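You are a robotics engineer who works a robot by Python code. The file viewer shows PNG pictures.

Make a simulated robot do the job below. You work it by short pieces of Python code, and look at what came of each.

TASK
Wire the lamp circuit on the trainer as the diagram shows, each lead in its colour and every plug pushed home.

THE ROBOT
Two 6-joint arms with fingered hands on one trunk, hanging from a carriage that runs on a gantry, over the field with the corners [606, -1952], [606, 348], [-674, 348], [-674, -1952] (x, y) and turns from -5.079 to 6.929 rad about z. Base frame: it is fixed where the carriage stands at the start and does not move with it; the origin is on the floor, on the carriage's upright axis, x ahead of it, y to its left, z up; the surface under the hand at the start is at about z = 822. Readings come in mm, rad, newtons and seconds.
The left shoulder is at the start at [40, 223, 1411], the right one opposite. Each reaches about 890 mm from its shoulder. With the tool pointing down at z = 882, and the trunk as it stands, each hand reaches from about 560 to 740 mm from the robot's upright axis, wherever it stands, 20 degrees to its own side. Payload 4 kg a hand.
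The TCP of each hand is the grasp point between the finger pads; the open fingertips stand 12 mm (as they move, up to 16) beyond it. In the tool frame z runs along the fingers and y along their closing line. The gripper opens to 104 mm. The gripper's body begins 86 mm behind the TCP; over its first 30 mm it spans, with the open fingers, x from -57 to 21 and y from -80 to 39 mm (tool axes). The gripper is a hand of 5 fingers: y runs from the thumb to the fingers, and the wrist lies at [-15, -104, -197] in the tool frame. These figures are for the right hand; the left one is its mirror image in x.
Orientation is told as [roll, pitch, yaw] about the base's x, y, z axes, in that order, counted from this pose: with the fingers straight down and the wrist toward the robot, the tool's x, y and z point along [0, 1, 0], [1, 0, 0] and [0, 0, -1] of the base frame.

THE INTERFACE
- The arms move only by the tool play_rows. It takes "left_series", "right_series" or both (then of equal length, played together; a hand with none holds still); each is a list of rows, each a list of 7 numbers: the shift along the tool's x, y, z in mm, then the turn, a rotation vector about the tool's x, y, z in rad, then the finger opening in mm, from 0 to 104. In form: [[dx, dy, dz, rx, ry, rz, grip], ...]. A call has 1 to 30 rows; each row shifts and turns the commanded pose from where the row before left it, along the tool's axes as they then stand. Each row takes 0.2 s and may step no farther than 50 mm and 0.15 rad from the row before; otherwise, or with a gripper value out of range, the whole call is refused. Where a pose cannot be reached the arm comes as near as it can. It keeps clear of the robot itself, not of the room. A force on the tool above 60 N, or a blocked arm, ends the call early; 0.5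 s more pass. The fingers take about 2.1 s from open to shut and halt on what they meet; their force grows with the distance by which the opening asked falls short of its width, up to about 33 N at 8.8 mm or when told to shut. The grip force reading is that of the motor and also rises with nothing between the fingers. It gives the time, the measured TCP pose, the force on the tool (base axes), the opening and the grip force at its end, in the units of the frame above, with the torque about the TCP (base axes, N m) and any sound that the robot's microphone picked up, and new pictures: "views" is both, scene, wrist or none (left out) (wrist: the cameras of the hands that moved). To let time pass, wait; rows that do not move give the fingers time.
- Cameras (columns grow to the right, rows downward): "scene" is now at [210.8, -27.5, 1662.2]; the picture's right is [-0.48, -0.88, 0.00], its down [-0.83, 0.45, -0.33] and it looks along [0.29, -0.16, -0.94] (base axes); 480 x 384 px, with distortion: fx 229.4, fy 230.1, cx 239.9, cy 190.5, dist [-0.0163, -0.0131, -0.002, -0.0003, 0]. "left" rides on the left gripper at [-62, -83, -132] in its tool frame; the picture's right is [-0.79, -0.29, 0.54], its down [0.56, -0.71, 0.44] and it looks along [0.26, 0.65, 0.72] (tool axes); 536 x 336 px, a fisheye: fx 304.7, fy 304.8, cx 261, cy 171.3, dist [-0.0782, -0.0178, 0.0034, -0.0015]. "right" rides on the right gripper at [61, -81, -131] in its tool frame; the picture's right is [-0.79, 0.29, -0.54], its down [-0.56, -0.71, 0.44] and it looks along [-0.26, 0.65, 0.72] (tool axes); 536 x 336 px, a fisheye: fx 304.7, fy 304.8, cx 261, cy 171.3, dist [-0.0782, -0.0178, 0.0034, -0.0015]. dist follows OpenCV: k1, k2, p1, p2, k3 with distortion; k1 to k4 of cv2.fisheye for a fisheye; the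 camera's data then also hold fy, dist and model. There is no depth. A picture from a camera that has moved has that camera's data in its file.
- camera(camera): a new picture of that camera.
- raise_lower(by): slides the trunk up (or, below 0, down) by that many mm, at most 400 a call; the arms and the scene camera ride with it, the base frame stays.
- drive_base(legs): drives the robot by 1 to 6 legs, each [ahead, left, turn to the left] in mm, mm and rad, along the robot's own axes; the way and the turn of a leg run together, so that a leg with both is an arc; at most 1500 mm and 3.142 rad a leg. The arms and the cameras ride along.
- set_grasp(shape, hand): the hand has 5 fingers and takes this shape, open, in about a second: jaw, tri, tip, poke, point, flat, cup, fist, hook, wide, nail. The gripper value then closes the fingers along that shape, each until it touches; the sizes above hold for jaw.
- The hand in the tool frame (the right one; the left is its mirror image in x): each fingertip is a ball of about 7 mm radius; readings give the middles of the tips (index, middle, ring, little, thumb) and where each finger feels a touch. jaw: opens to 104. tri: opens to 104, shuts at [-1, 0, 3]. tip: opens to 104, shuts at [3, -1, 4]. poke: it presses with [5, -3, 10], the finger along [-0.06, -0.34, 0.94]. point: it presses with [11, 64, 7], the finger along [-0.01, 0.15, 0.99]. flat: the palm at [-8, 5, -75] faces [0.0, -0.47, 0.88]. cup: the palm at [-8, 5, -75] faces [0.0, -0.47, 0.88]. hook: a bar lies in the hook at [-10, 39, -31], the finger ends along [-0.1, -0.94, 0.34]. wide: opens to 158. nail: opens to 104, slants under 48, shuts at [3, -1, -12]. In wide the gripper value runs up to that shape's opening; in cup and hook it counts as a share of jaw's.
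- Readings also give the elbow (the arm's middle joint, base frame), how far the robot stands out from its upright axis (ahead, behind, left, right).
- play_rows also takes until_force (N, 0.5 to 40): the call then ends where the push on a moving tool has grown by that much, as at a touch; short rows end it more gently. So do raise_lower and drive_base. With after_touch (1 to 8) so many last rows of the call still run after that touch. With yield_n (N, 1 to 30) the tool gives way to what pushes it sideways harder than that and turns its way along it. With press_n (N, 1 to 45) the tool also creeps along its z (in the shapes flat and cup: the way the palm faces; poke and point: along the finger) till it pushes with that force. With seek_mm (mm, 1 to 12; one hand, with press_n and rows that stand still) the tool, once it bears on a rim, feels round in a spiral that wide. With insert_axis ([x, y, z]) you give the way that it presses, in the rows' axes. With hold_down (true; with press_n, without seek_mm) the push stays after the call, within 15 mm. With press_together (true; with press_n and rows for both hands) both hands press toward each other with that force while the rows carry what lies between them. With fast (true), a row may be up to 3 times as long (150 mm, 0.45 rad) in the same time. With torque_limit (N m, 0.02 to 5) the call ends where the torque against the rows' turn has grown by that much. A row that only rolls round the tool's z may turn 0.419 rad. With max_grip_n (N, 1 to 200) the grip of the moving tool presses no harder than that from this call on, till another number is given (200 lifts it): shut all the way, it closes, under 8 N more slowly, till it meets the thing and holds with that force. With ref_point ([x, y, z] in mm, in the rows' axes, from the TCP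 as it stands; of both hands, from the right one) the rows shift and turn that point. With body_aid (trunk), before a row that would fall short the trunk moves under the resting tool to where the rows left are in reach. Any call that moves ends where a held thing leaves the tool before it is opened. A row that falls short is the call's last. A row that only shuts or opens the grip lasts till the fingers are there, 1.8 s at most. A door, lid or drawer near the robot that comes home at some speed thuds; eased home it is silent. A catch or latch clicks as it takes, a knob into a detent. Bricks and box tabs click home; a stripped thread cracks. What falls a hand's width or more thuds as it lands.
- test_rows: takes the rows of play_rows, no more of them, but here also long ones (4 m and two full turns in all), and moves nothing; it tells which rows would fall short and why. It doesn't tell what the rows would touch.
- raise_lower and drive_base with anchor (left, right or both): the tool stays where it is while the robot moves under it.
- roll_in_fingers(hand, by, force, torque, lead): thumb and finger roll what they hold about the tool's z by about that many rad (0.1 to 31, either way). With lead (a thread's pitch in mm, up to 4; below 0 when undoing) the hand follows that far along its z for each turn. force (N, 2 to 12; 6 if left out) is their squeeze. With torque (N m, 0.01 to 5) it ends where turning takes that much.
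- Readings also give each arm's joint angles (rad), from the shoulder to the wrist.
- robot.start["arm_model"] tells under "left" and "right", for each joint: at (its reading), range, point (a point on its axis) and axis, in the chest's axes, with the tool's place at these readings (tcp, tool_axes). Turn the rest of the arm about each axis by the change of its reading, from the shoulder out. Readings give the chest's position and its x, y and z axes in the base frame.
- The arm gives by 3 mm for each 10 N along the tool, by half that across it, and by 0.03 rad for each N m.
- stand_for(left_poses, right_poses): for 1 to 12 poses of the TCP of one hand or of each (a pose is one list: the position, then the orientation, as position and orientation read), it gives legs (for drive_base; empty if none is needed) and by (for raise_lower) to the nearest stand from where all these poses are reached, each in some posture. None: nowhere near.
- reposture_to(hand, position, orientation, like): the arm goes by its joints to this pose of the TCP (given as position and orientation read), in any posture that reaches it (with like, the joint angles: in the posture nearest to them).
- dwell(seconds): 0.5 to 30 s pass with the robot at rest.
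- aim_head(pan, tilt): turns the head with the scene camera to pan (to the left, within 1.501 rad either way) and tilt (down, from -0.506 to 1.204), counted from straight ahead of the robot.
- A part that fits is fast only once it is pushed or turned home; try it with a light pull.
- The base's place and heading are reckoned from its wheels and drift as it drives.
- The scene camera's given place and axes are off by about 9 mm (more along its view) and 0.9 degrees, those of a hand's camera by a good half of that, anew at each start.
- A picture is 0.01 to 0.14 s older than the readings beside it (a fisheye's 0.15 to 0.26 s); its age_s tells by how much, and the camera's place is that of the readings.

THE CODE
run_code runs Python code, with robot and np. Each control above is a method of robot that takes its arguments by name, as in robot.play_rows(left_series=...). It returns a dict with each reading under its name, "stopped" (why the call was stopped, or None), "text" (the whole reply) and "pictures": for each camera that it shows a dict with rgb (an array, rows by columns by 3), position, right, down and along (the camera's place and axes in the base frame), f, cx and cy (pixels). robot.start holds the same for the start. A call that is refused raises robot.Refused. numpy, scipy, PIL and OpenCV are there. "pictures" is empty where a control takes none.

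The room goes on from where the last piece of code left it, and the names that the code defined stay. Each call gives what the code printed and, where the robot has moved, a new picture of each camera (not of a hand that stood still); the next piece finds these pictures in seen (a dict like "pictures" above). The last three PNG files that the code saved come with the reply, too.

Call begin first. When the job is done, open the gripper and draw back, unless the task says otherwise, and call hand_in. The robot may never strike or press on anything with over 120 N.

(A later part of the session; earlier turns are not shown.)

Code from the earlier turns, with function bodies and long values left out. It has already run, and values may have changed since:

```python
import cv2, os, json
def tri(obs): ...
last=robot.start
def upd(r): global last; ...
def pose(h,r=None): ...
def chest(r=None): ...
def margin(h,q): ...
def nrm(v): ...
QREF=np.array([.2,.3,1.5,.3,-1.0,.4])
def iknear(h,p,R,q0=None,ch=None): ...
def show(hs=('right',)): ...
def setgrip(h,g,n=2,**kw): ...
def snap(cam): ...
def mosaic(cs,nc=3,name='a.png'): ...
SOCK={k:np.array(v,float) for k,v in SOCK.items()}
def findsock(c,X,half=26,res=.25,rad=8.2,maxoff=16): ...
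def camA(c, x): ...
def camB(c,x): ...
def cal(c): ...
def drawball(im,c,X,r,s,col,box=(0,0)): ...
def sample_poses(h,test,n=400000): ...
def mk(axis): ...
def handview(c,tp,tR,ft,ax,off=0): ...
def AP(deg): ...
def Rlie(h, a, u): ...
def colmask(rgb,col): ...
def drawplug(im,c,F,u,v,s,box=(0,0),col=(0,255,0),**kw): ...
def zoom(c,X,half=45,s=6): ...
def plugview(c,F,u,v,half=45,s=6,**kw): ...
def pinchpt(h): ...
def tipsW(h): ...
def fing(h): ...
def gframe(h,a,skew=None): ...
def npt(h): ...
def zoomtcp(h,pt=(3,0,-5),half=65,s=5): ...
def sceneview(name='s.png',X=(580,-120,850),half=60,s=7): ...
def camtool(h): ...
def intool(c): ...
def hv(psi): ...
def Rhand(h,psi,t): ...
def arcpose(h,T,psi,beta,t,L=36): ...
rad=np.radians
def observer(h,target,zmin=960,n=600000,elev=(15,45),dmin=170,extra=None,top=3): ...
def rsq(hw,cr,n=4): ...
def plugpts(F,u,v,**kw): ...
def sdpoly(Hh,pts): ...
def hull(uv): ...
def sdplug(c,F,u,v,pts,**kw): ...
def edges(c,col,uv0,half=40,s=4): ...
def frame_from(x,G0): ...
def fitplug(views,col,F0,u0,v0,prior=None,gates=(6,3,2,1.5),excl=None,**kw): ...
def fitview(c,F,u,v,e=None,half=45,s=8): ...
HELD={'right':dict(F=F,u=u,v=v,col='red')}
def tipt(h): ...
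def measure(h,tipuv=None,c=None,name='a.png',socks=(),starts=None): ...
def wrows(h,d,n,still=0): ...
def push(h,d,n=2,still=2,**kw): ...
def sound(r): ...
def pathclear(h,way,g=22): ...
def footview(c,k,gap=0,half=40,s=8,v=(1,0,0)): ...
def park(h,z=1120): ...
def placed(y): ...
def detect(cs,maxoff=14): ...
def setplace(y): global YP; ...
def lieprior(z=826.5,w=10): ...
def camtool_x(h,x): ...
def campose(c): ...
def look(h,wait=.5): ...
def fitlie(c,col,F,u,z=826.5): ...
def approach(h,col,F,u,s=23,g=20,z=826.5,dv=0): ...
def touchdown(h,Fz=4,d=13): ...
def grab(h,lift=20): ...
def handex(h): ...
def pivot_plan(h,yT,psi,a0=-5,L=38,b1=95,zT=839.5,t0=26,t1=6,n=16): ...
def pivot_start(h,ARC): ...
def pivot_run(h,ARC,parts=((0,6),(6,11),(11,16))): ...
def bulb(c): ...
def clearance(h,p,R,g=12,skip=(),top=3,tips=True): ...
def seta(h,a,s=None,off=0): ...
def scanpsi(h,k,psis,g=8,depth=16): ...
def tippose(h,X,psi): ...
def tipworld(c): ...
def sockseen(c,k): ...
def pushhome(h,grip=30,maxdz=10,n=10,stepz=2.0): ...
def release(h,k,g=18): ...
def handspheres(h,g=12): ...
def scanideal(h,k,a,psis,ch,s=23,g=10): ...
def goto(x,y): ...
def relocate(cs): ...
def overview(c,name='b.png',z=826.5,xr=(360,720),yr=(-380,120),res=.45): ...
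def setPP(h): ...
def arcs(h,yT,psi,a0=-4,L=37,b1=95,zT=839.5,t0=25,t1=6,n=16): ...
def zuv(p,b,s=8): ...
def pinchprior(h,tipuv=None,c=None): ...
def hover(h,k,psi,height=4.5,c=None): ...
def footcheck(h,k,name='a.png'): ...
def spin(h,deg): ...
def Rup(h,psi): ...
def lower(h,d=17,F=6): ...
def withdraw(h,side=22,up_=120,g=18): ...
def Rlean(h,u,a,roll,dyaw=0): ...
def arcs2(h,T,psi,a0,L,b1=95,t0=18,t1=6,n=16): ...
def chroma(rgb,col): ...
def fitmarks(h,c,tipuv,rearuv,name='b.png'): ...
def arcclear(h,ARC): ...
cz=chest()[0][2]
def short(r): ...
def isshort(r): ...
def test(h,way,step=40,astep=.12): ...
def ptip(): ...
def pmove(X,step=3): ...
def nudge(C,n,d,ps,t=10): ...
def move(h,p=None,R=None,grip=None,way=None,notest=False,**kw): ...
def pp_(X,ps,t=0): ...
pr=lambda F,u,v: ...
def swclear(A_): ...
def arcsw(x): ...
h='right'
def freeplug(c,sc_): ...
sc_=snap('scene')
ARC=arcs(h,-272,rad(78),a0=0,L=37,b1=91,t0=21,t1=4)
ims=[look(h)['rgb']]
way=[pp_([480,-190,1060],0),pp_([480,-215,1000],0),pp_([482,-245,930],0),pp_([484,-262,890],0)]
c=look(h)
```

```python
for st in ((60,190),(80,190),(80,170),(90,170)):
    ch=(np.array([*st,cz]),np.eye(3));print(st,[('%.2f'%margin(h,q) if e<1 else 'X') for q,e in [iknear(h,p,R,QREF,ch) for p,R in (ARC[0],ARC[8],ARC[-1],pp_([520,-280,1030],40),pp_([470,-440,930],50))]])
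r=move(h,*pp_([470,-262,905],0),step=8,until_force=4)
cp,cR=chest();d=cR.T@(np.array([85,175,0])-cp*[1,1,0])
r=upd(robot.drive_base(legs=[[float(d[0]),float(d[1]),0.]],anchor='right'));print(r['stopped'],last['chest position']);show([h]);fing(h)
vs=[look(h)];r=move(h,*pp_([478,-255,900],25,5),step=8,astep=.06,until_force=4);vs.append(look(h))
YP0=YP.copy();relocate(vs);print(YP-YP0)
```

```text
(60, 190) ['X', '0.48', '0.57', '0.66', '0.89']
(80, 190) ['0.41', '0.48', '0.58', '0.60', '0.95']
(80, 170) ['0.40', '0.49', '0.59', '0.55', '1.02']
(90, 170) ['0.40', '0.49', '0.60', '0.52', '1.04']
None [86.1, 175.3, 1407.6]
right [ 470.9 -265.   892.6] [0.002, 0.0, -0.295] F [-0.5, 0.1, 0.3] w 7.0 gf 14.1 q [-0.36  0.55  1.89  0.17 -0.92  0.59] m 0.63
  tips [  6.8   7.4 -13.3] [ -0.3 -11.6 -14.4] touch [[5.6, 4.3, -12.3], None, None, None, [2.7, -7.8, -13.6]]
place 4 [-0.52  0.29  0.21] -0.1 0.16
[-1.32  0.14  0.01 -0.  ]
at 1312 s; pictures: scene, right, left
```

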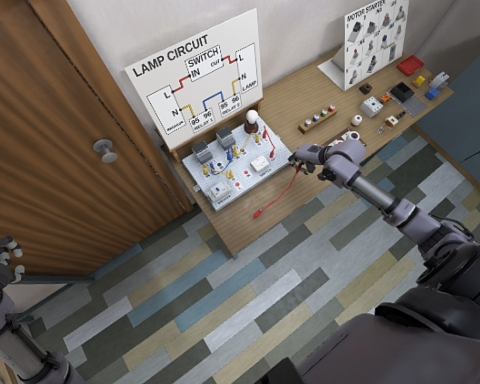

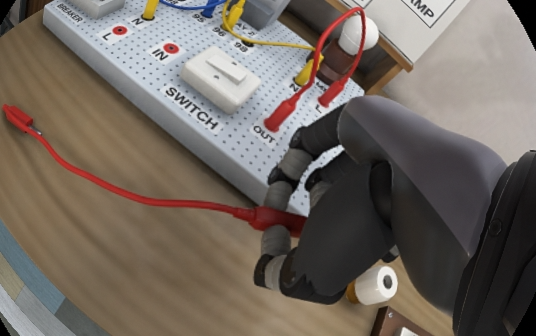

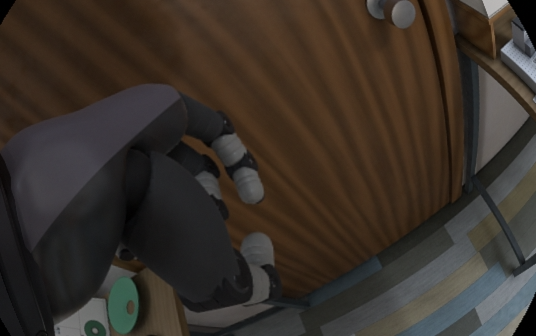

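```python
seta(h,0);c=measure(h,starts=[0,-6,6],name='b.png');uu=HELD[h]['u'];a0=float(np.clip(np.degrees(np.arctan2(uu[2],-uu[0])),-8,2));print(a0)
setgrip(h,0,3,max_grip_n=9)
ARC=arcs(h,-272,rad(78),a0=min(a0,-1),L=37.5,b1=91,t0=22,t1=4);arcclear(h,ARC)
r=pivot_start(h,ARC);im0=zoomtcp(h,pt=(3,0,-3),half=55,s=4)
if not r['stopped']:
    ims=pivot_run(h,ARC,parts=((0,5),(5,10)));mosaic([im0]+ims,4,'a.png')
```

```text
fit n 110 / 126 u [-0.84  0.46  0.29] tip [-24.95  13.53  -1.3 ] s -18.5 off 2.7 | world dir [ 0.57 -0.74 -0.37] tip [ 496.   -279.07  886.27]
  box [234 177]
2.0
[(4.0, 'board'), (24.0, 'table'), (25.9, 'plug_OUT'), (44.8, 'switch'), (49.1, 'cap')] [(0.39, 0), (0.6, 0)]
((42.0, 'board', 78), (0.32465490925056284, np.float64(0.0023230819426444758), np.float64(0.08442849425390161)))
right [ 488.8 -264.2  840. ] [0.368, 0.11, 1.088] F [-0.2, 0.9, 0.3] w 6.3 gf 9.5 q [ 0.4   0.53  0.91  1.08 -1.62 -1.31] m 0.39
  tips [  6.8   8.  -12. ] [ -0.3 -13.5 -13.7] touch [[5.0, 3.2, -11.7], None, None, None, [2.1, -8.3, -12.7]]
right [ 506.1 -265.9  851.3] [0.289, 0.091, 1.089] F [-2.3, -0.6, -1.2] w 6.1 gf 8.9 q [ 0.38  0.55  0.99  1.11 -1.59 -1.3 ] m 0.42
  tips [  6.8   8.  -12. ] [ -0.3 -13.5 -13.7] touch [[6.1, 4.1, -9.9], None, None, None, [1.3, -7.6, -11.9]]
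right [ 516.6 -267.   859.7] [0.189, 0.054, 1.074] F [-1.1, -0.2, -0.8] w 6.9 gf 8.8 q [ 0.3   0.58  1.13  1.17 -1.51 -1.29] m 0.5
  tips [  6.8   8.  -12. ] [ -0.3 -13.5 -13.7] touch [[5.1, 4.0, -10.5], None, None, None, [0.8, -8.5, -10.5]]
at 1331 s; pictures: scene, right, b.png, a.png
```

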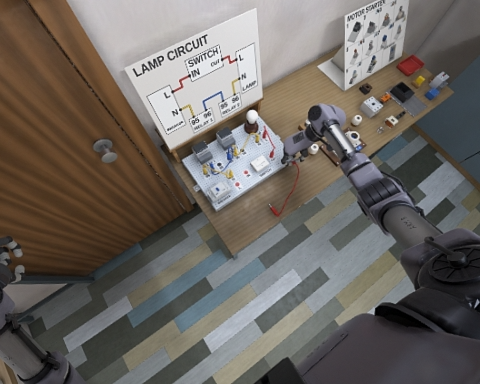

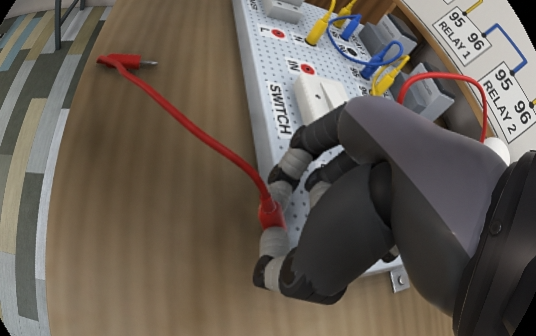

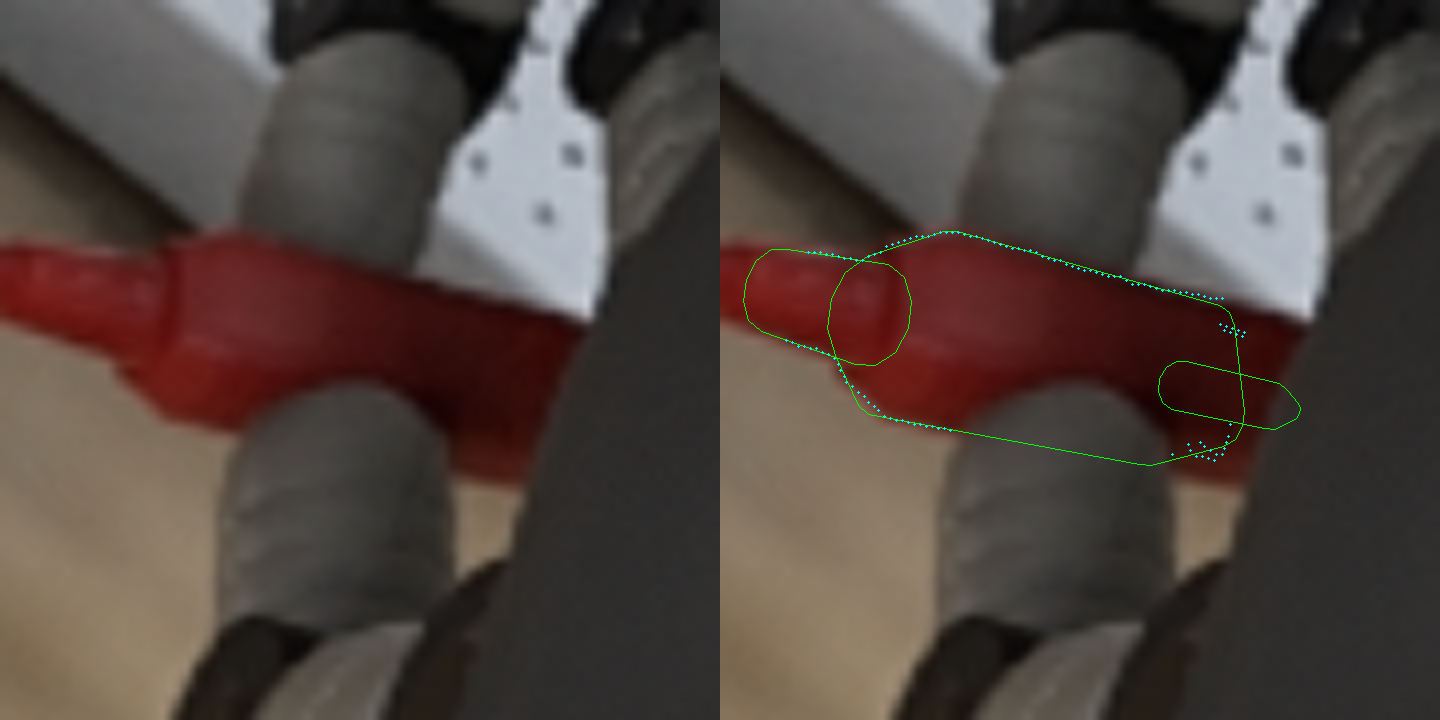

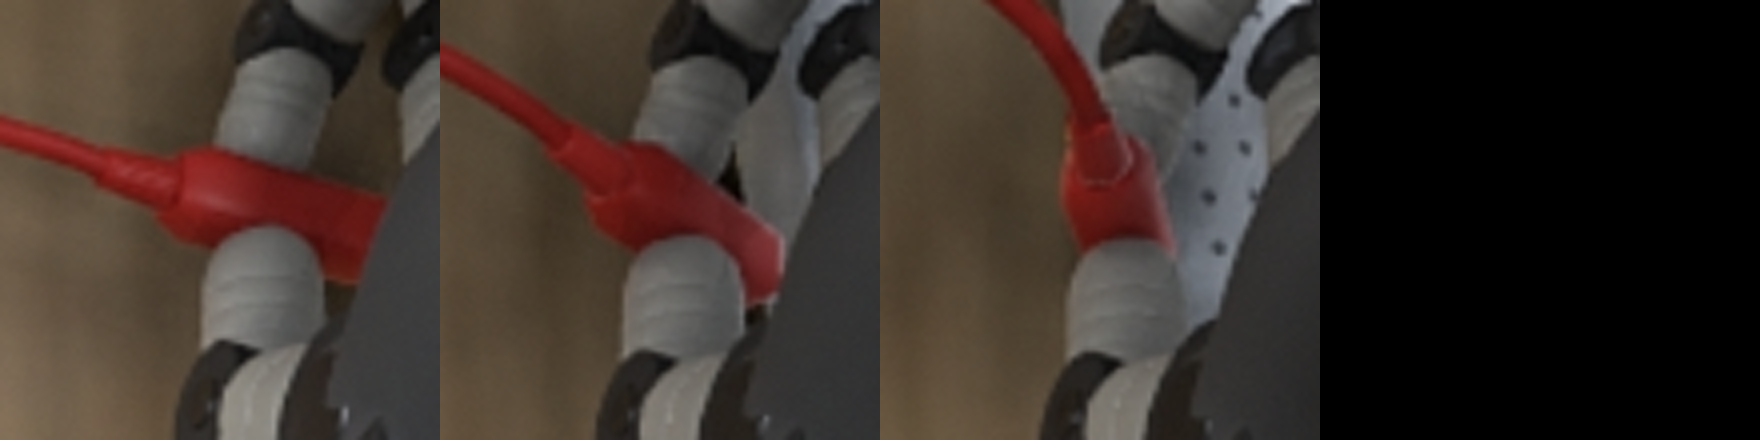

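```python
seta(h,55,s=21);c=measure(h,starts=[0,-6,6]);H_=HELD[h];print('v',H_['v'],'pinch line',nrm(np.array(last[h+'_fingertips'][0])-np.array(last[h+'_fingertips'][4])))
```

```text
fit n 88 / 91 u [-0.72  0.03  0.69] tip [-22.17  -1.85  12.82] s -20.1 off 1.0 | world dir [ 0.5  -0.29 -0.81] tip [ 531.64 -278.71  841.95]
  box [230 184]
v [0.15 0.98 0.12] pinch line [0.31 0.95 0.07]
at 1332 s; pictures: scene, a.png
```

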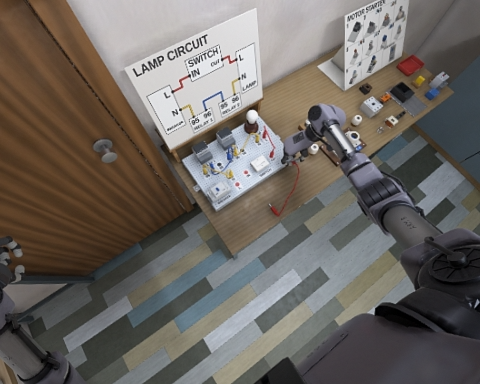

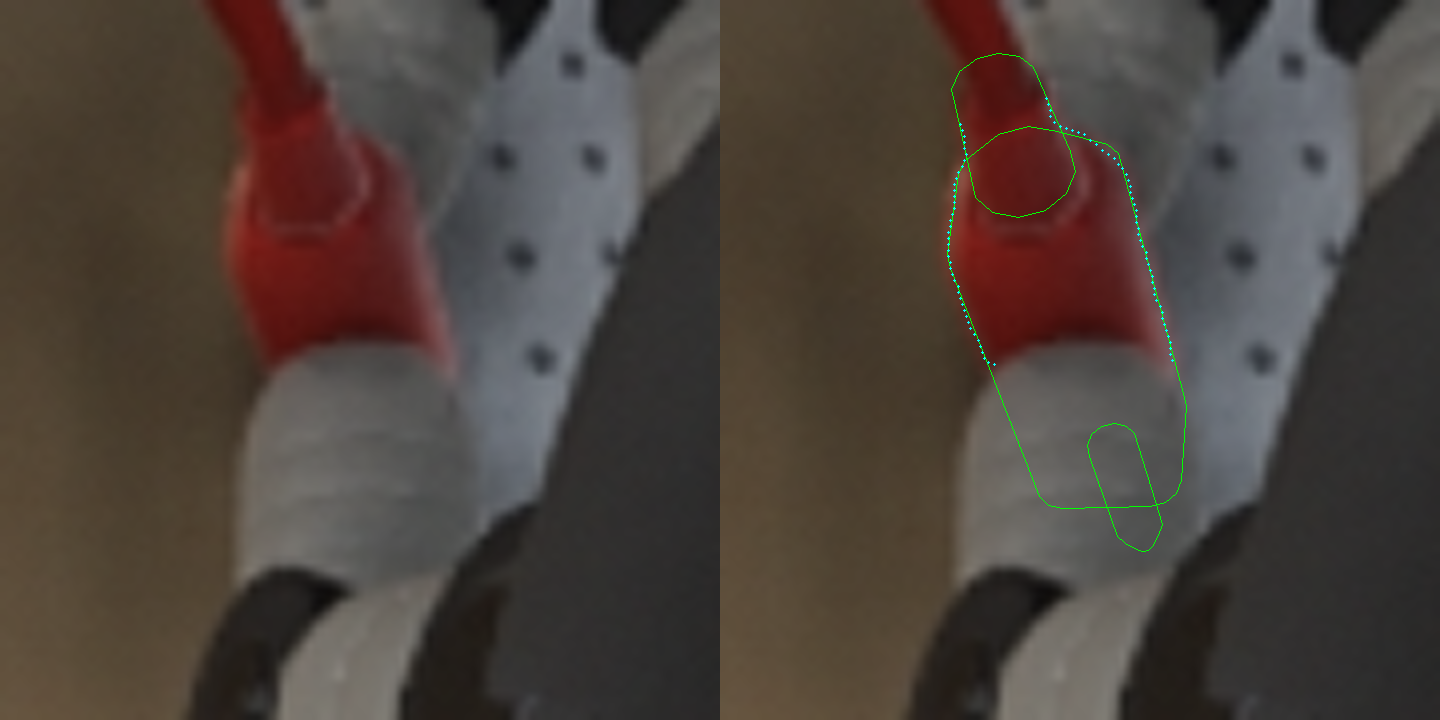

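```python
ARC=arcs(h,-278,rad(78),a0=-1,L=37,b1=91,t0=22,t1=4,zT=840.5)
ims=pivot_run(h,ARC,parts=((9,11),(11,13),(13,15),(15,16)));mosaic(ims,4,'b.png')
seta(h,86,s=21);c=measure(h,starts=[0,-8,8,-16])
```

```text
right [ 521.2 -273.9  861.2] [0.161, 0.047, 1.07] F [-1.8, -0.5, -0.1] w 7.0 gf 9.0 q [ 0.3   0.59  1.12  1.18 -1.49 -1.31] m 0.52
  tips [  6.8   8.  -12. ] [ -0.3 -13.5 -13.7] touch [[4.6, 4.5, -10.5], None, None, None, [0.9, -8.1, -11.4]]
right [ 528.  -276.2  863.4] [0.134, 0.037, 1.076] F [-1.0, -0.3, -1.2] w 7.1 gf 9.1 q [ 0.3   0.6   1.13  1.19 -1.47 -1.32] m 0.53
  tips [  6.8   8.  -12. ] [ -0.3 -13.5 -13.7] touch [[4.5, 3.9, -11.3], None, None, None, [2.1, -7.8, -11.5]]
right [ 530.5 -277.1  865.2] [0.084, 0.028, 1.073] F [-0.7, -0.2, 1.0] w 7.0 gf 9.0 q [ 0.26  0.61  1.18  1.21 -1.43 -1.33] m 0.58
  tips [  7.1   9.9 -11.8] [ -0.3 -13.5 -13.7] touch [[4.8, 3.8, -11.6], None, None, None, [3.0, -8.9, -10.2]]
right [ 535.5 -277.5  865. ] [0.072, 0.024, 1.063] F [-1.6, 1.0, 0.2] w 7.0 gf 8.6 q [ 0.27  0.61  1.17  1.21 -1.41 -1.33] m 0.59
  tips [  7.1   9.9 -11.8] [ -0.3 -13.5 -13.7] touch [[5.3, 3.9, -11.1], None, None, None, [2.9, -8.0, -9.4]]
fit n 116 / 116 u [-0.14 -0.07  0.99] tip [-0.58 -4.64 23.37] s -20.4 off 1.0 | world dir [ 0.01 -0.11 -0.99] tip [ 531.84 -280.64  842.  ]
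  box [221 180]
at 1342 s; pictures: scene, right, b.png, a.png
```

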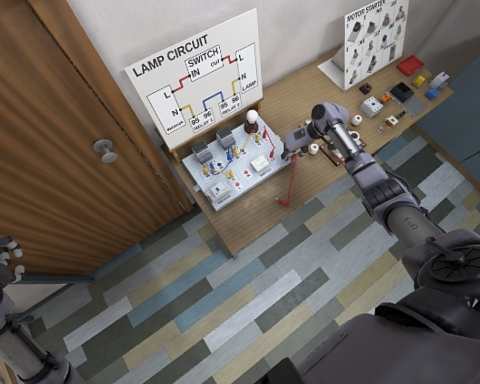

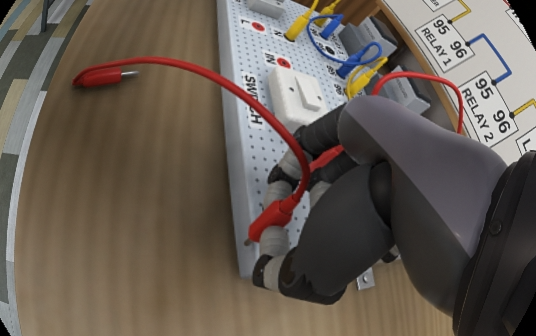

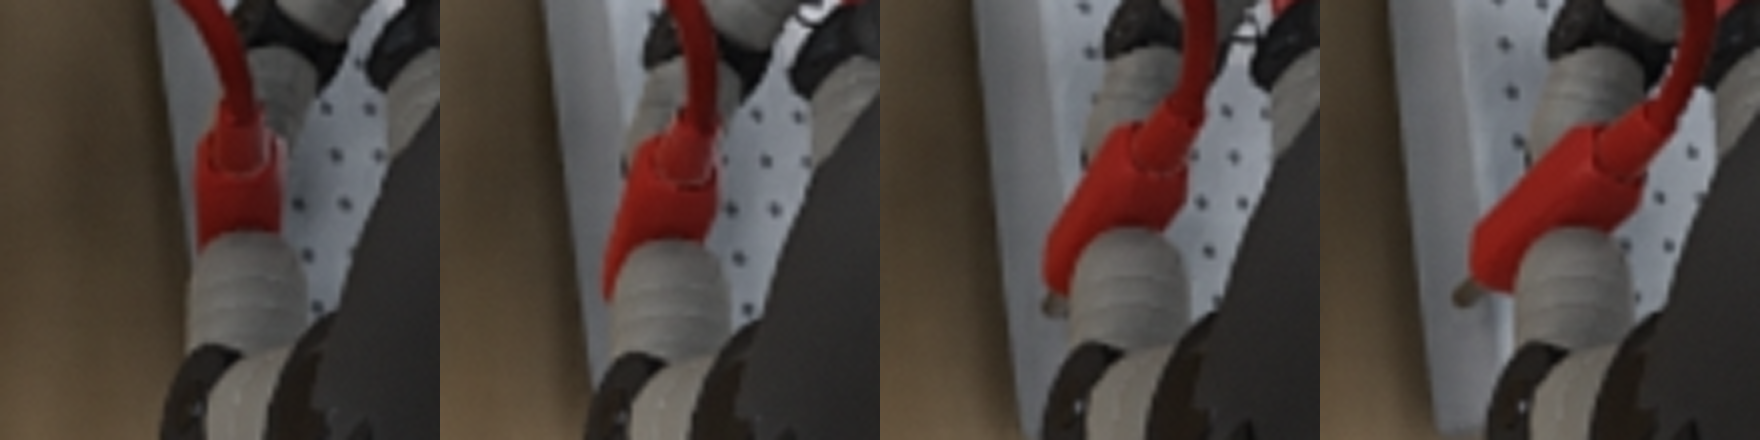

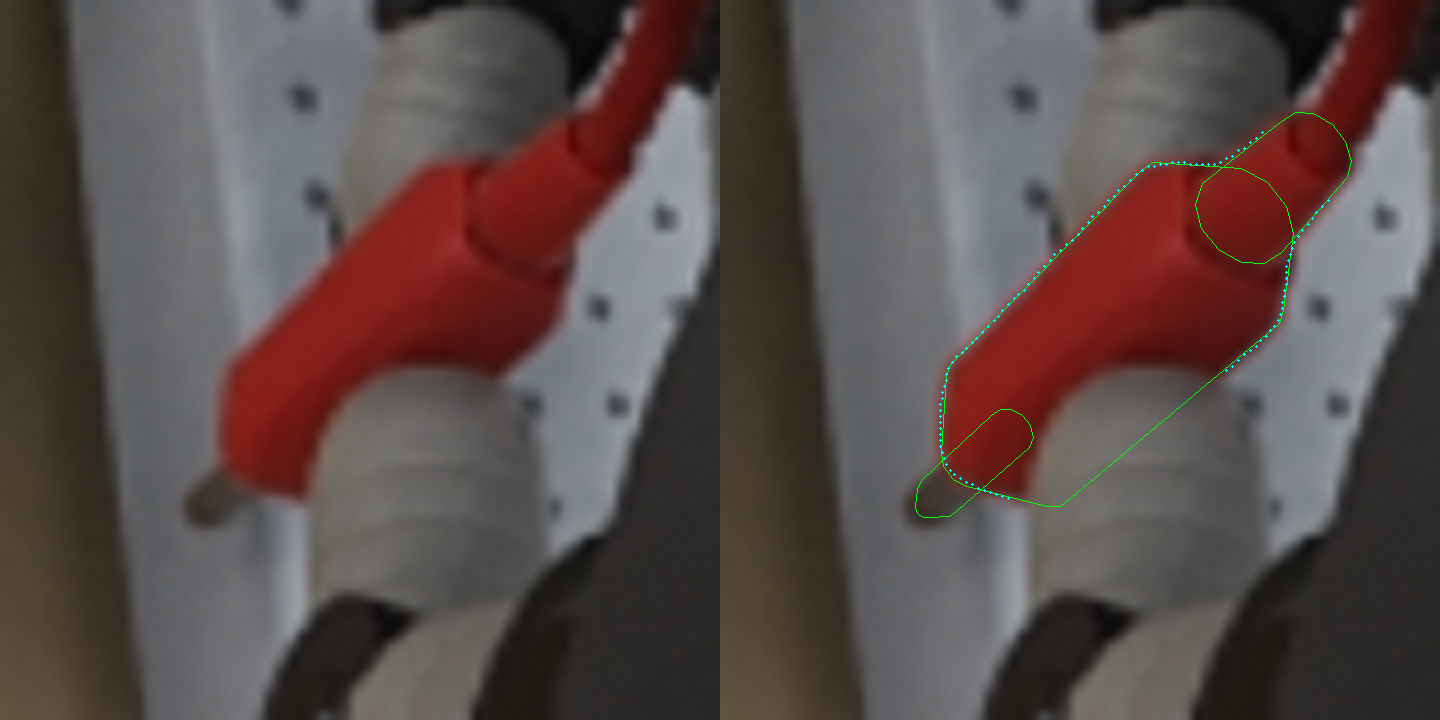

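```python
setgrip(h,0,3,max_grip_n=16);push(h,[-5,0,4]);r=push(h,[-6,-3,30],n=4);show([h]);fing(h)
c=measure(h,starts=[0,-6,6]);print(HELD[h]['v'])
scanpsi(h,'BL',[-45,-35,-25,-15,20,28,35,42,50,60,75,90]);scanpsi(h,'IN',[0,15,30,45,60])
overview(c,'b.png',xr=(340,620),yr=(-400,20),res=.5)
```

```text
right [ 524.7 -280.1  899.4] [0.07, 0.024, 1.063] F [0.1, 0.8, 0.2] w 5.6 gf 16.3 q [ 0.19  0.69  1.35  1.29 -1.42 -1.22] m 0.58
  tips [  7.    7.6 -12.1] [ -1.3 -11.4 -13. ] touch [[5.5, 3.7, -10.8], None, None, None, [1.4, -8.0, -10.6]]
fit n 105 / 105 u [-0.2  -0.03  0.98] tip [-3.72 -3.13 23.77] s -20.9 off 1.0 | world dir [ 0.09 -0.11 -0.99] tip [ 523.1  -284.96  874.85]
  box [222 181]
[0.3  0.95 0.09]
-45 m 0.09 e 0 [(-1.4, 'brk', 15), (9.1, 'brk2', 17), (22.1, 'plug_BN', 1)]
-35 m 0.11 e 0 [(4.1, 'brk', 15), (14.4, 'brk2', 17), (18.7, 'plug_BN', 2)]
-25 m 0.14 e 0 [(9.8, 'brk', 15), (14.3, 'plug_BN', 3), (20.4, 'brk2', 17)]
-15 m 0.17 e 0 [(9.5, 'plug_BN', 3), (15.4, 'brk', 15), (26.6, 'brk2', 17)]
20 m 0.35 e 0 [(-7.3, 'plug_BN', 6), (24.4, 'brk', 0), (33.8, 'switch', 82)]
28 m 0.40 e 0 [(-6.1, 'plug_BN', 6), (21.9, 'brk', 2), (35.1, 'switch', 42)]
35 m 0.44 e 0 [(-2.1, 'plug_BN', 6), (18.7, 'brk', 3), (32.6, 'brk2', 5)]
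42 m 0.47 e 0 [(-3.2, 'plug_BN', 74), (15.6, 'brk', 3), (28.6, 'brk2', 6)]
50 m 0.51 e 0 [(-7.4, 'plug_BN', 74), (12.3, 'brk', 3), (23.8, 'brk2', 6)]
60 m 0.54 e 0 [(-6.4, 'plug_BN', 74), (8.6, 'brk', 3), (18.5, 'brk2', 6)]
75 m 0.56 e 0 [(-9.0, 'plug_BN', 35), (4.3, 'brk', 3), (11.9, 'brk2', 6)]
90 m 0.46 e 0 [(-7.8, 'plug_BN', 34), (1.7, 'brk', 3), (7.4, 'brk2', 6)]
0 m 0.40 e 0 [(5.9, 'rocker', 34), (11.0, 'switch', 33), (37.3, 'plug_R2_96', 7)]
15 m 0.48 e 0 [(6.1, 'rocker', 33), (11.0, 'switch', 33), (34.4, 'plug_R2_96', 7)]
30 m 0.56 e 0 [(7.2, 'rocker', 33), (11.0, 'switch', 33), (36.1, 'plug_BN', 3)]
45 m 0.62 e 0 [(8.9, 'switch', 15), (12.5, 'rocker', 33), (28.8, 'plug_BN', 5)]
60 m 0.66 e 0 [(2.6, 'switch', 15), (15.9, 'rocker', 15), (20.8, 'plug_BN', 5)]
at 1346 s; pictures: scene, right, a.png, b.png
```

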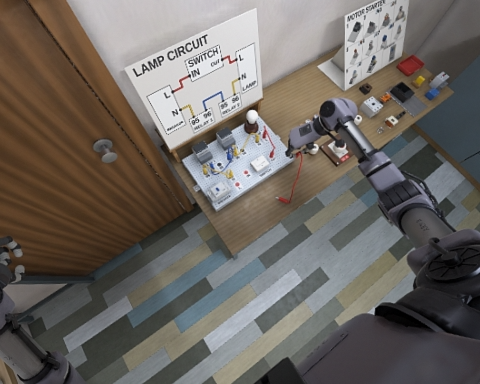

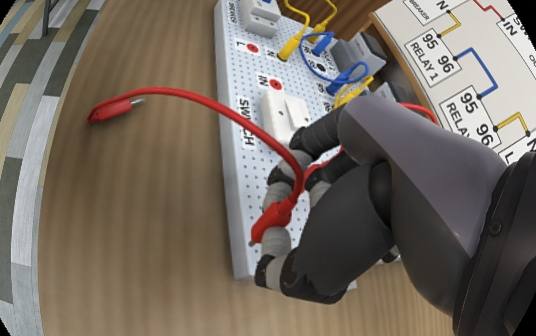

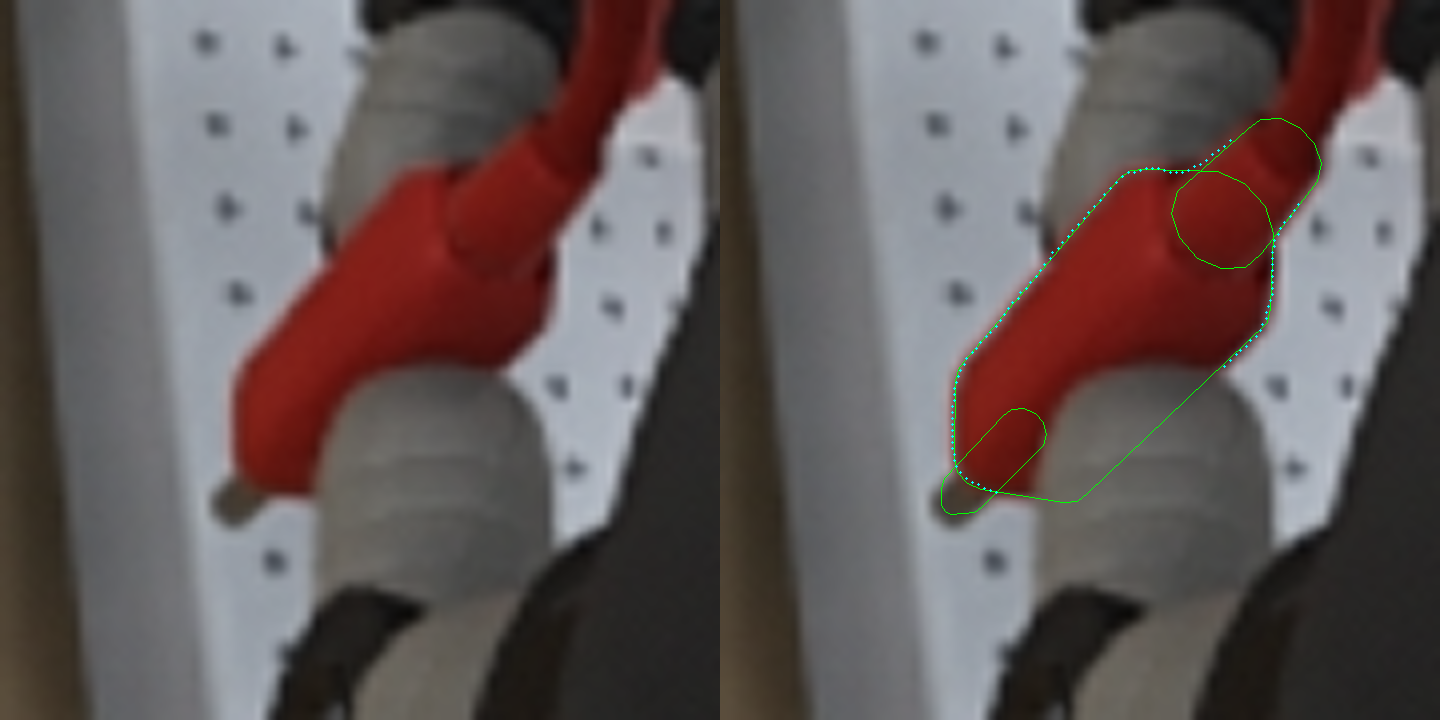

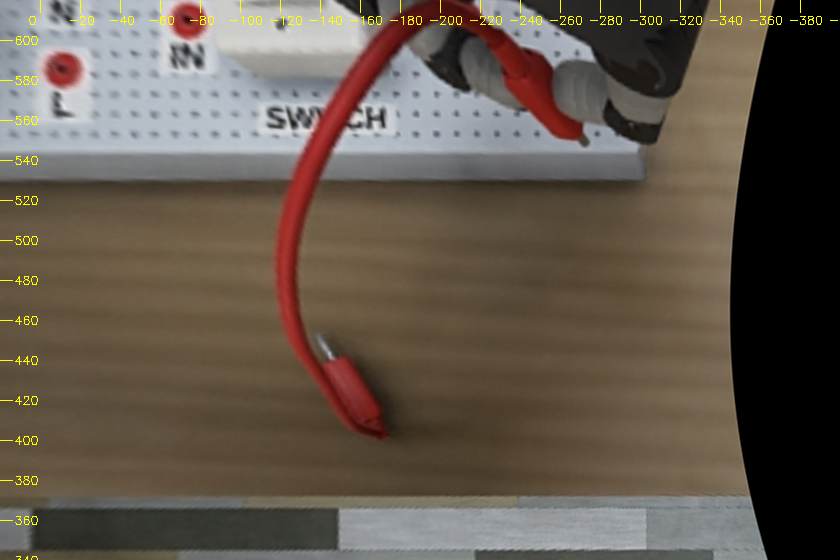

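```python
way=[tippose(h,[505,-265,915],66),tippose(h,[500,-235,935],45)];print(pathclear(h,way,8))
r=move(h,way=way,step=7,astep=.05,until_force=4);show([h]);ims=[look(h)['rgb']]
pl,Rl=pose('left');print(pl)
for st in ((40,270),(40,300),(70,290)):
    ch=(np.array([*st,cz]),np.eye(3));print(st,[('%.2f'%margin(h,q) if e<1 else 'X') for q,e in [iknear(h,p,R,QREF,ch) for p,R in (pose(h),tippose(h,[570,-44,835],-20),tippose(h,[570,-44,960],-20))]])
cp,cR=chest();d=cR.T@(np.array([50,290,0])-cp*[1,1,0])
move('left',pl+[0,-30,0],Rl)
r=upd(robot.drive_base(legs=[[float(d[0]),float(d[1]),0.]],anchor='right'));print(r['stopped'],last['chest position']);show([h,'left']);fing(h)
vs=[look(h)];ims.append(vs[0]['rgb']);mosaic(ims,2,'a.png');sceneview('s.png',X=(470,-170,850),half=55,s=7)
```

```text
((56.9, 'plug_OUT', 74), (0.610942793422705, np.float64(0.0019313521118764505), np.float64(0.09883997818626433)))
right [ 502.9 -235.6  959.2] [0.206, -0.031, 0.379] F [-1.4, 0.4, -0.7] w 5.6 gf 16.2 q [-0.25  0.93  1.89  1.21 -0.87 -0.18] m 0.62
[ 605.8  534.8 1118.2]
(40, 270) ['0.96', '0.43', '0.44']
(40, 300) ['0.92', '0.50', '0.54']
(70, 290) ['1.02', '0.49', '0.52']
None [49.6, 291.2, 1407.1]
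right [ 502.  -236.1  959.3] [0.206, -0.031, 0.379] F [0.2, -0.7, 1.0] w 5.7 gf 16.0 q [ 0.03  0.96  1.43  1.5  -1.04 -0.59] m 0.97
left [ 571.   619.5 1118.6] [0.001, -0.005, 0.0] F [0.9, -0.4, -0.2] w 19.9 gf 0.1 q [ 0.34  0.28  2.08  0.26 -1.74  0.13] m 0.26
  tips [  7.    7.6 -12.1] [  0.9 -12.7 -12.6] touch [[6.3, 3.8, -11.0], None, None, None, [1.2, -8.5, -12.1]]
at 1358 s; pictures: scene, right, left, a.png, s.png
```

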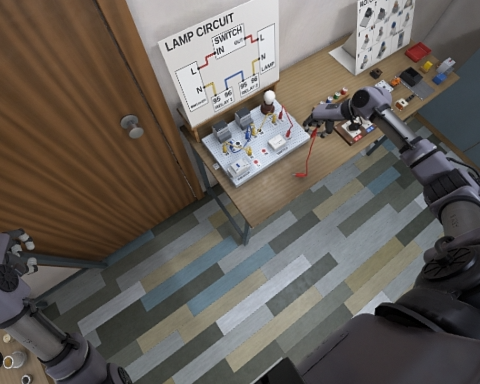

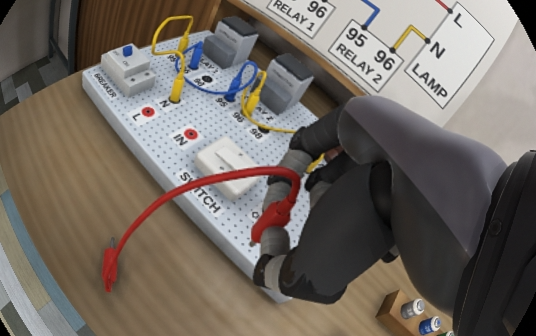

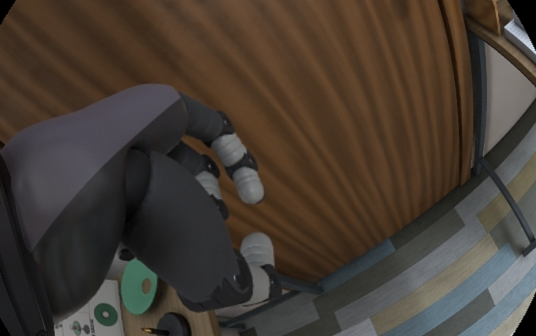

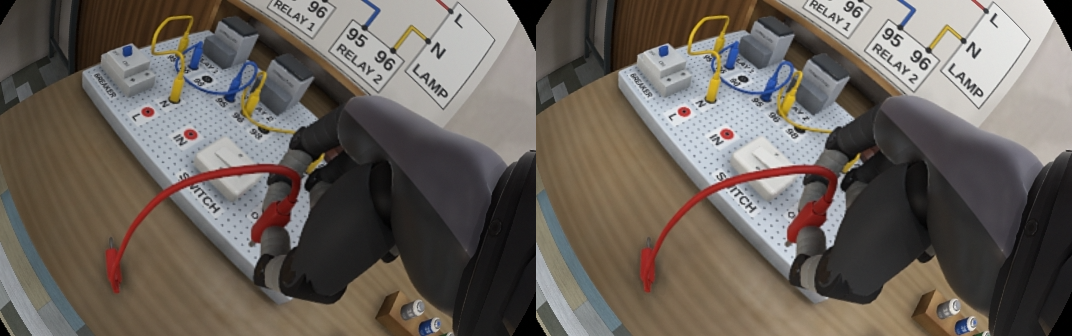

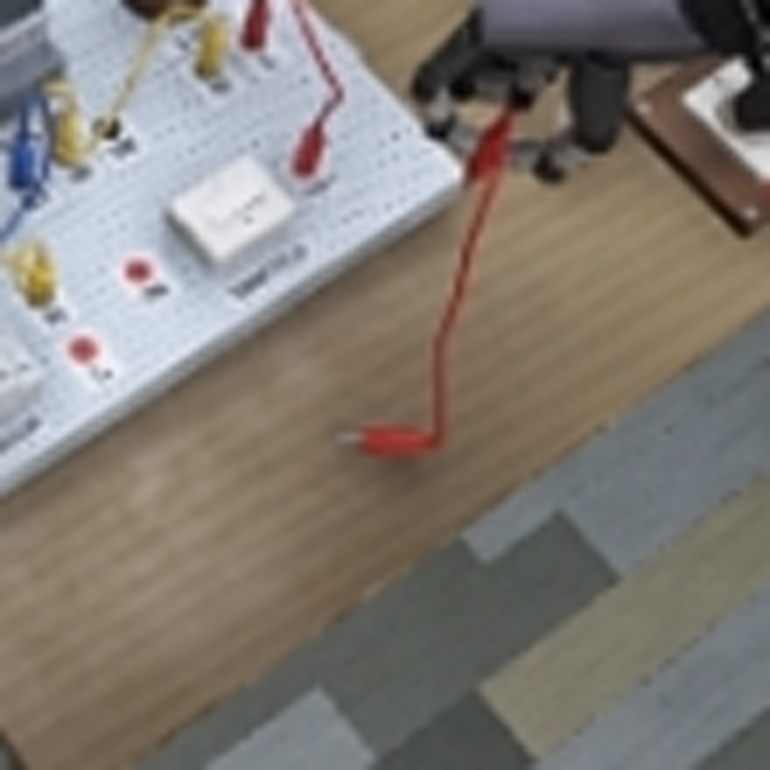

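```python
ims=[]
for X,ps in (([530,-185,950],32),([560,-115,945],15),([572,-60,915],-3),([570,-44,885],-20)):
    way=[tippose(h,X,ps)];print(pathclear(h,way,8)[0])
    r=move(h,way=way,step=7,astep=.05,until_force=4);show([h]);vs.append(look(h));s_=snap('scene');ims.append(cv2.resize(zoom(s_,np.array([480,-90,850.]),55,7)[0],(536,536)))
mosaic([v_['rgb'] for v_ in vs[1:]],2,'a.png');mosaic(ims,2,'s.png');fing(h)
YP0=YP.copy();relocate(vs);print(YP-YP0)
```

```text
(97.8, 'plug_OUT', 3)
right [ 532.5 -185.4  974. ] [0.204, -0.028, 0.267] F [0.3, 0.4, -0.6] w 5.3 gf 16.2 q [ 0.05  0.85  1.6   1.23 -1.03 -0.27] m 0.91
(101.1, 'rocker', 0)
right [ 563.  -117.6  969.3] [0.209, -0.023, -0.083] F [0.3, -0.3, -1.3] w 5.3 gf 15.8 q [ 0.06  0.56  1.76  0.63 -1.09  0.25] m 0.75
(56.2, 'plug_BN', 0)
right [573.3 -61.8 937.6] [0.205, -0.026, -0.399] F [-0.3, -0.5, 0.0] w 5.3 gf 15.7 q [ 0.07  0.23  1.74  0.11 -1.11  0.51] m 0.63
(30.6, 'plug_BN', 1)
right [572.  -46.8 910.4] [0.202, -0.023, -0.694] F [-1.0, 1.0, -0.1] w 5.3 gf 15.7 q [ 0.08  0.07  1.62 -0.24 -1.08  0.82] m 0.47
  tips [  7.    7.6 -12.1] [ -0.2 -12.8 -13.2] touch [[5.3, 3.6, -10.7], None, None, None, [1.8, -8.3, -12.1]]
place 12 [0.04 0.39 0.18] -0.5 0.53
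[ 0.56  0.1  -0.03 -0.  ]
at 1378 s; pictures: scene, right, a.png, s.png
```

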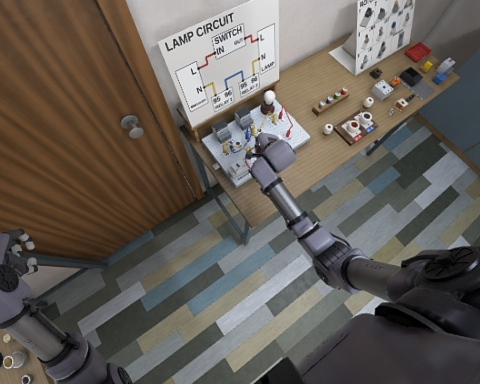

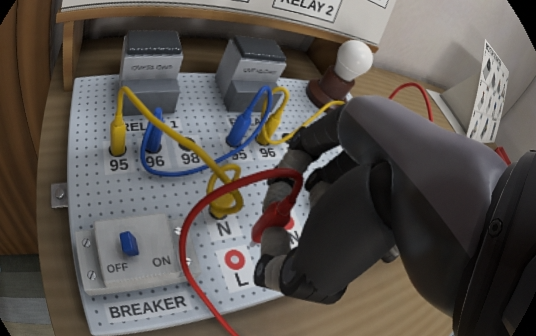

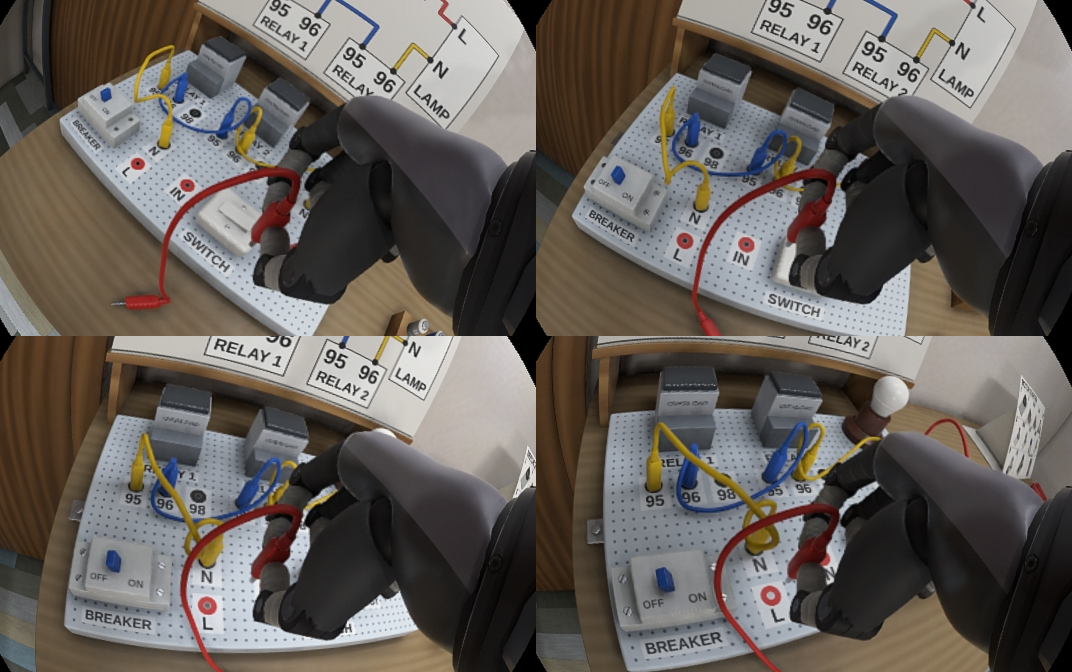

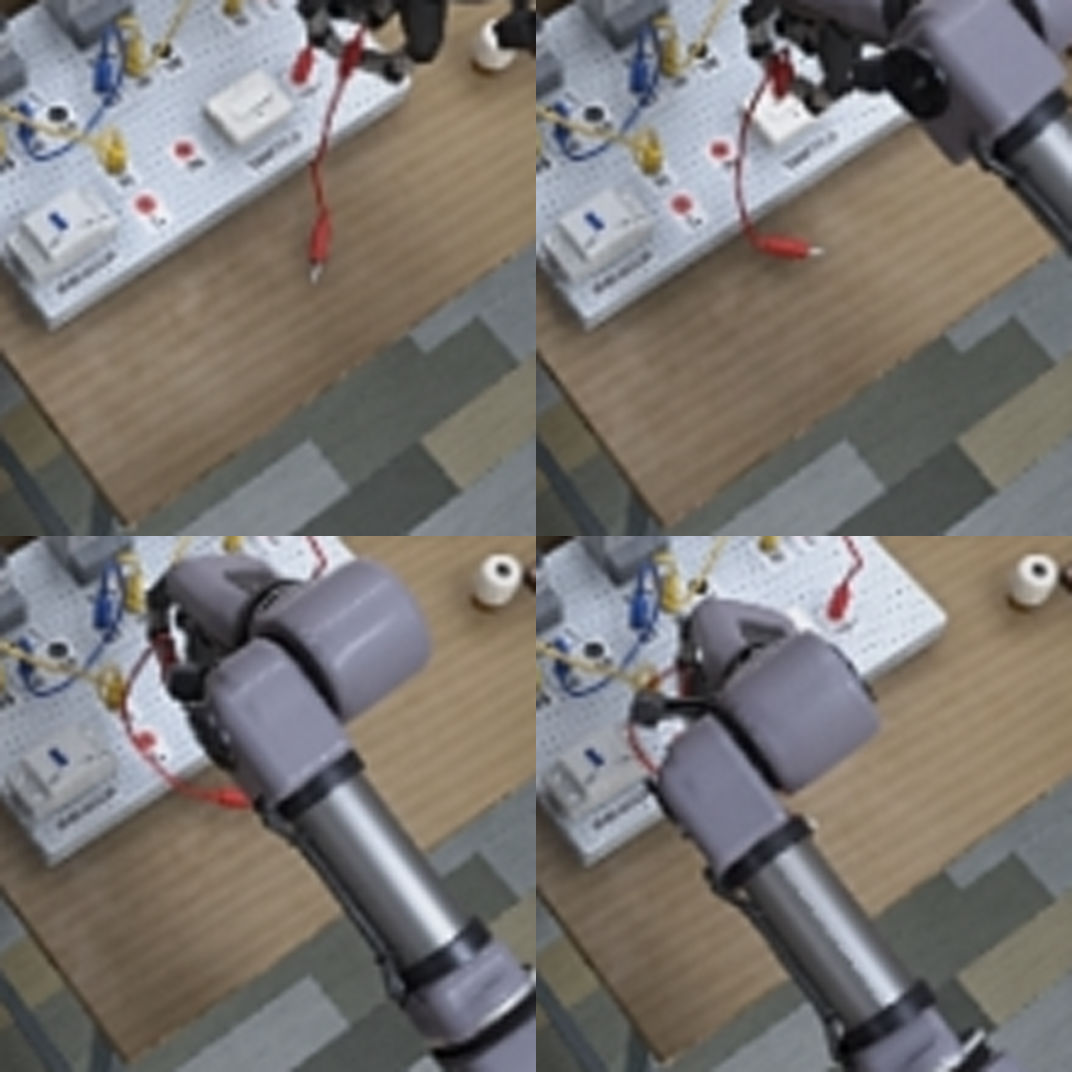

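```python
c=measure(h,starts=[0,-6,6],socks=['BL']);scanpsi(h,'BL',[-28,-22,-16,-10])
```

```text
fit n 100 / 104 u [-0.24 -0.01  0.97] tip [-4.71 -3.02 22.76] s -20.3 off 0.7 | world dir [-0.01 -0.04 -1.  ] tip [569.76 -44.42 885.87]
   BL True [0.48 0.05 0.  ] 0.89
  box [223 181]
-28 m 0.45 e 0 [(10.8, 'brk', 15), (14.3, 'plug_BN', 3), (22.1, 'brk2', 17)]
-22 m 0.48 e 0 [(11.3, 'plug_BN', 3), (14.1, 'brk', 15), (25.8, 'brk2', 15)]
-16 m 0.50 e 0 [(8.4, 'plug_BN', 3), (17.4, 'brk', 15), (29.2, 'brk2', 15)]
-10 m 0.53 e 0 [(5.3, 'plug_BN', 5), (20.0, 'brk', 14), (28.0, 'switch', 82)]
at 1383 s; pictures: scene, a.png
```

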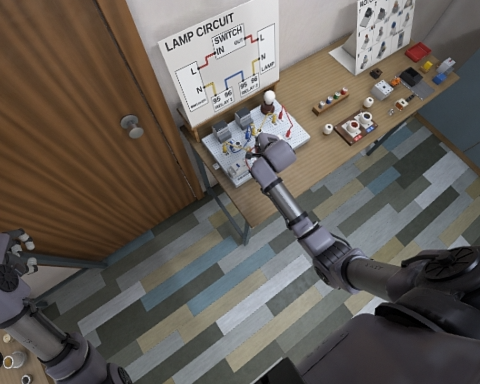

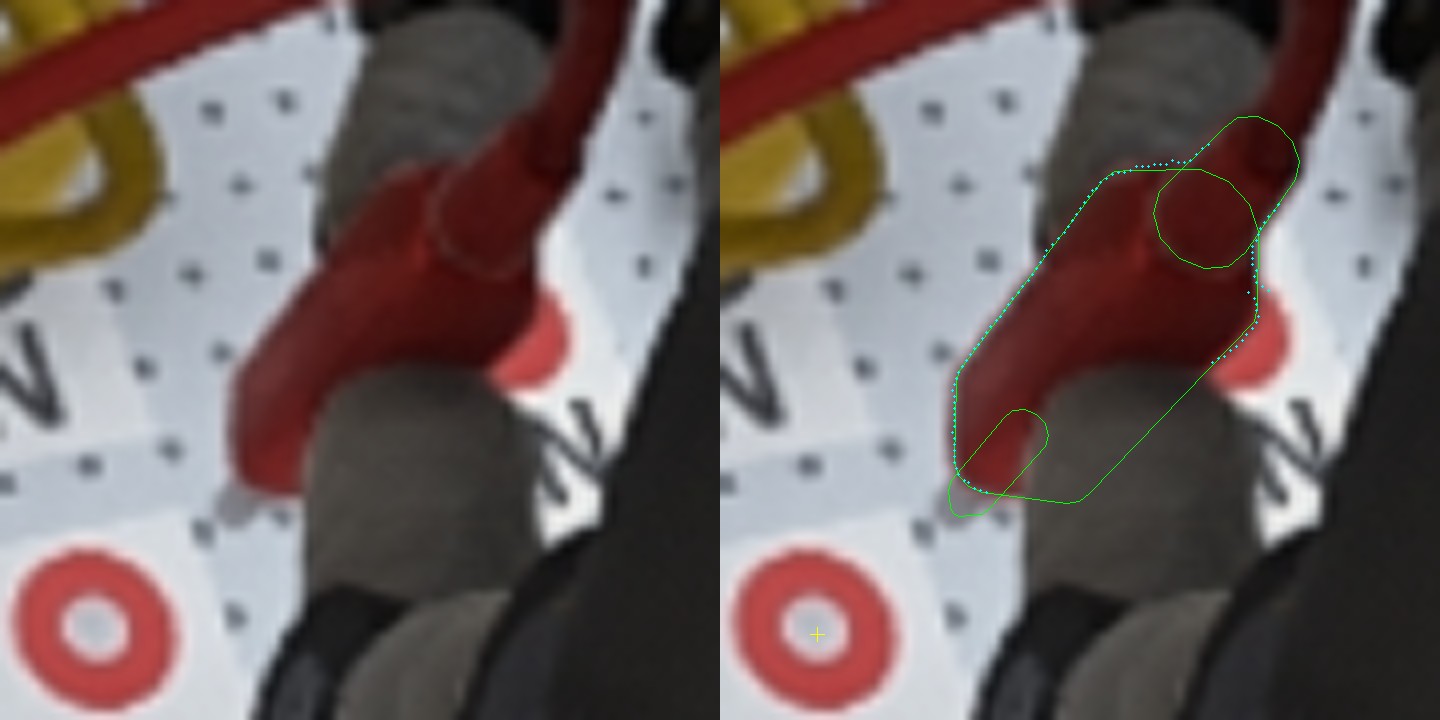

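```python
fitmarks(h,c,zuv((235,507),(223,181)),zuv((540,152),(223,181)),name='c.png')
r=hover(h,'BL',-25,14,c);show([h]);c2,b=footcheck(h,'BL',name='b.png')
tw=tipworld(c2);ok,uv,Xn,sc,err,rr=findsock(cal(c2),SOCK['BL'],maxoff=5);d=Xn-tw;print(ok,d)
if ok and not r['stopped'] and np.linalg.norm(d[:2])<4:
    r=push(h,[d[0],d[1],d[2]+4.5],n=5,still=1,until_force=3);show([h]);c2,b=footcheck(h,'BL')
```

```text
u [-0.23 -0.02  0.97] tip [-4.54 -3.43 23.22] s -20.7 off 0.7 -0.2
socket offset [0.48 0.05 0.  ] 1
right [572.  -47.4 888.3] [0.238, -0.023, -0.779] F [0.6, -0.6, 0.1] w 5.3 gf 16.0 q [ 0.07  0.06  1.55 -0.3  -1.01  0.95] m 0.46
tip by camera [570.49 -44.8  865.89] by arm [571.09 -44.82 865.09] socket [570.32 -43.49 850.55] seen [571.13 -44.25 850.55] 0.81 dir [ 0.  0. -1.] box [222 182]
True [  0.64   0.55 -15.35]
right [572.8 -46.8 878. ] [0.238, -0.023, -0.779] F [-0.3, 0.1, -0.5] w 5.3 gf 15.7 q [ 0.07  0.05  1.51 -0.32 -0.97  0.96] m 0.46
tip by camera [572.83 -43.97 854.51] by arm [571.49 -44.12 854.49] socket [570.32 -43.49 850.55] seen [571.94 -44.08 850.55] 0.52 dir [ 0.  0. -1.] box [222 182]
at 1393 s; pictures: scene, right, c.png, b.png, a.png
```

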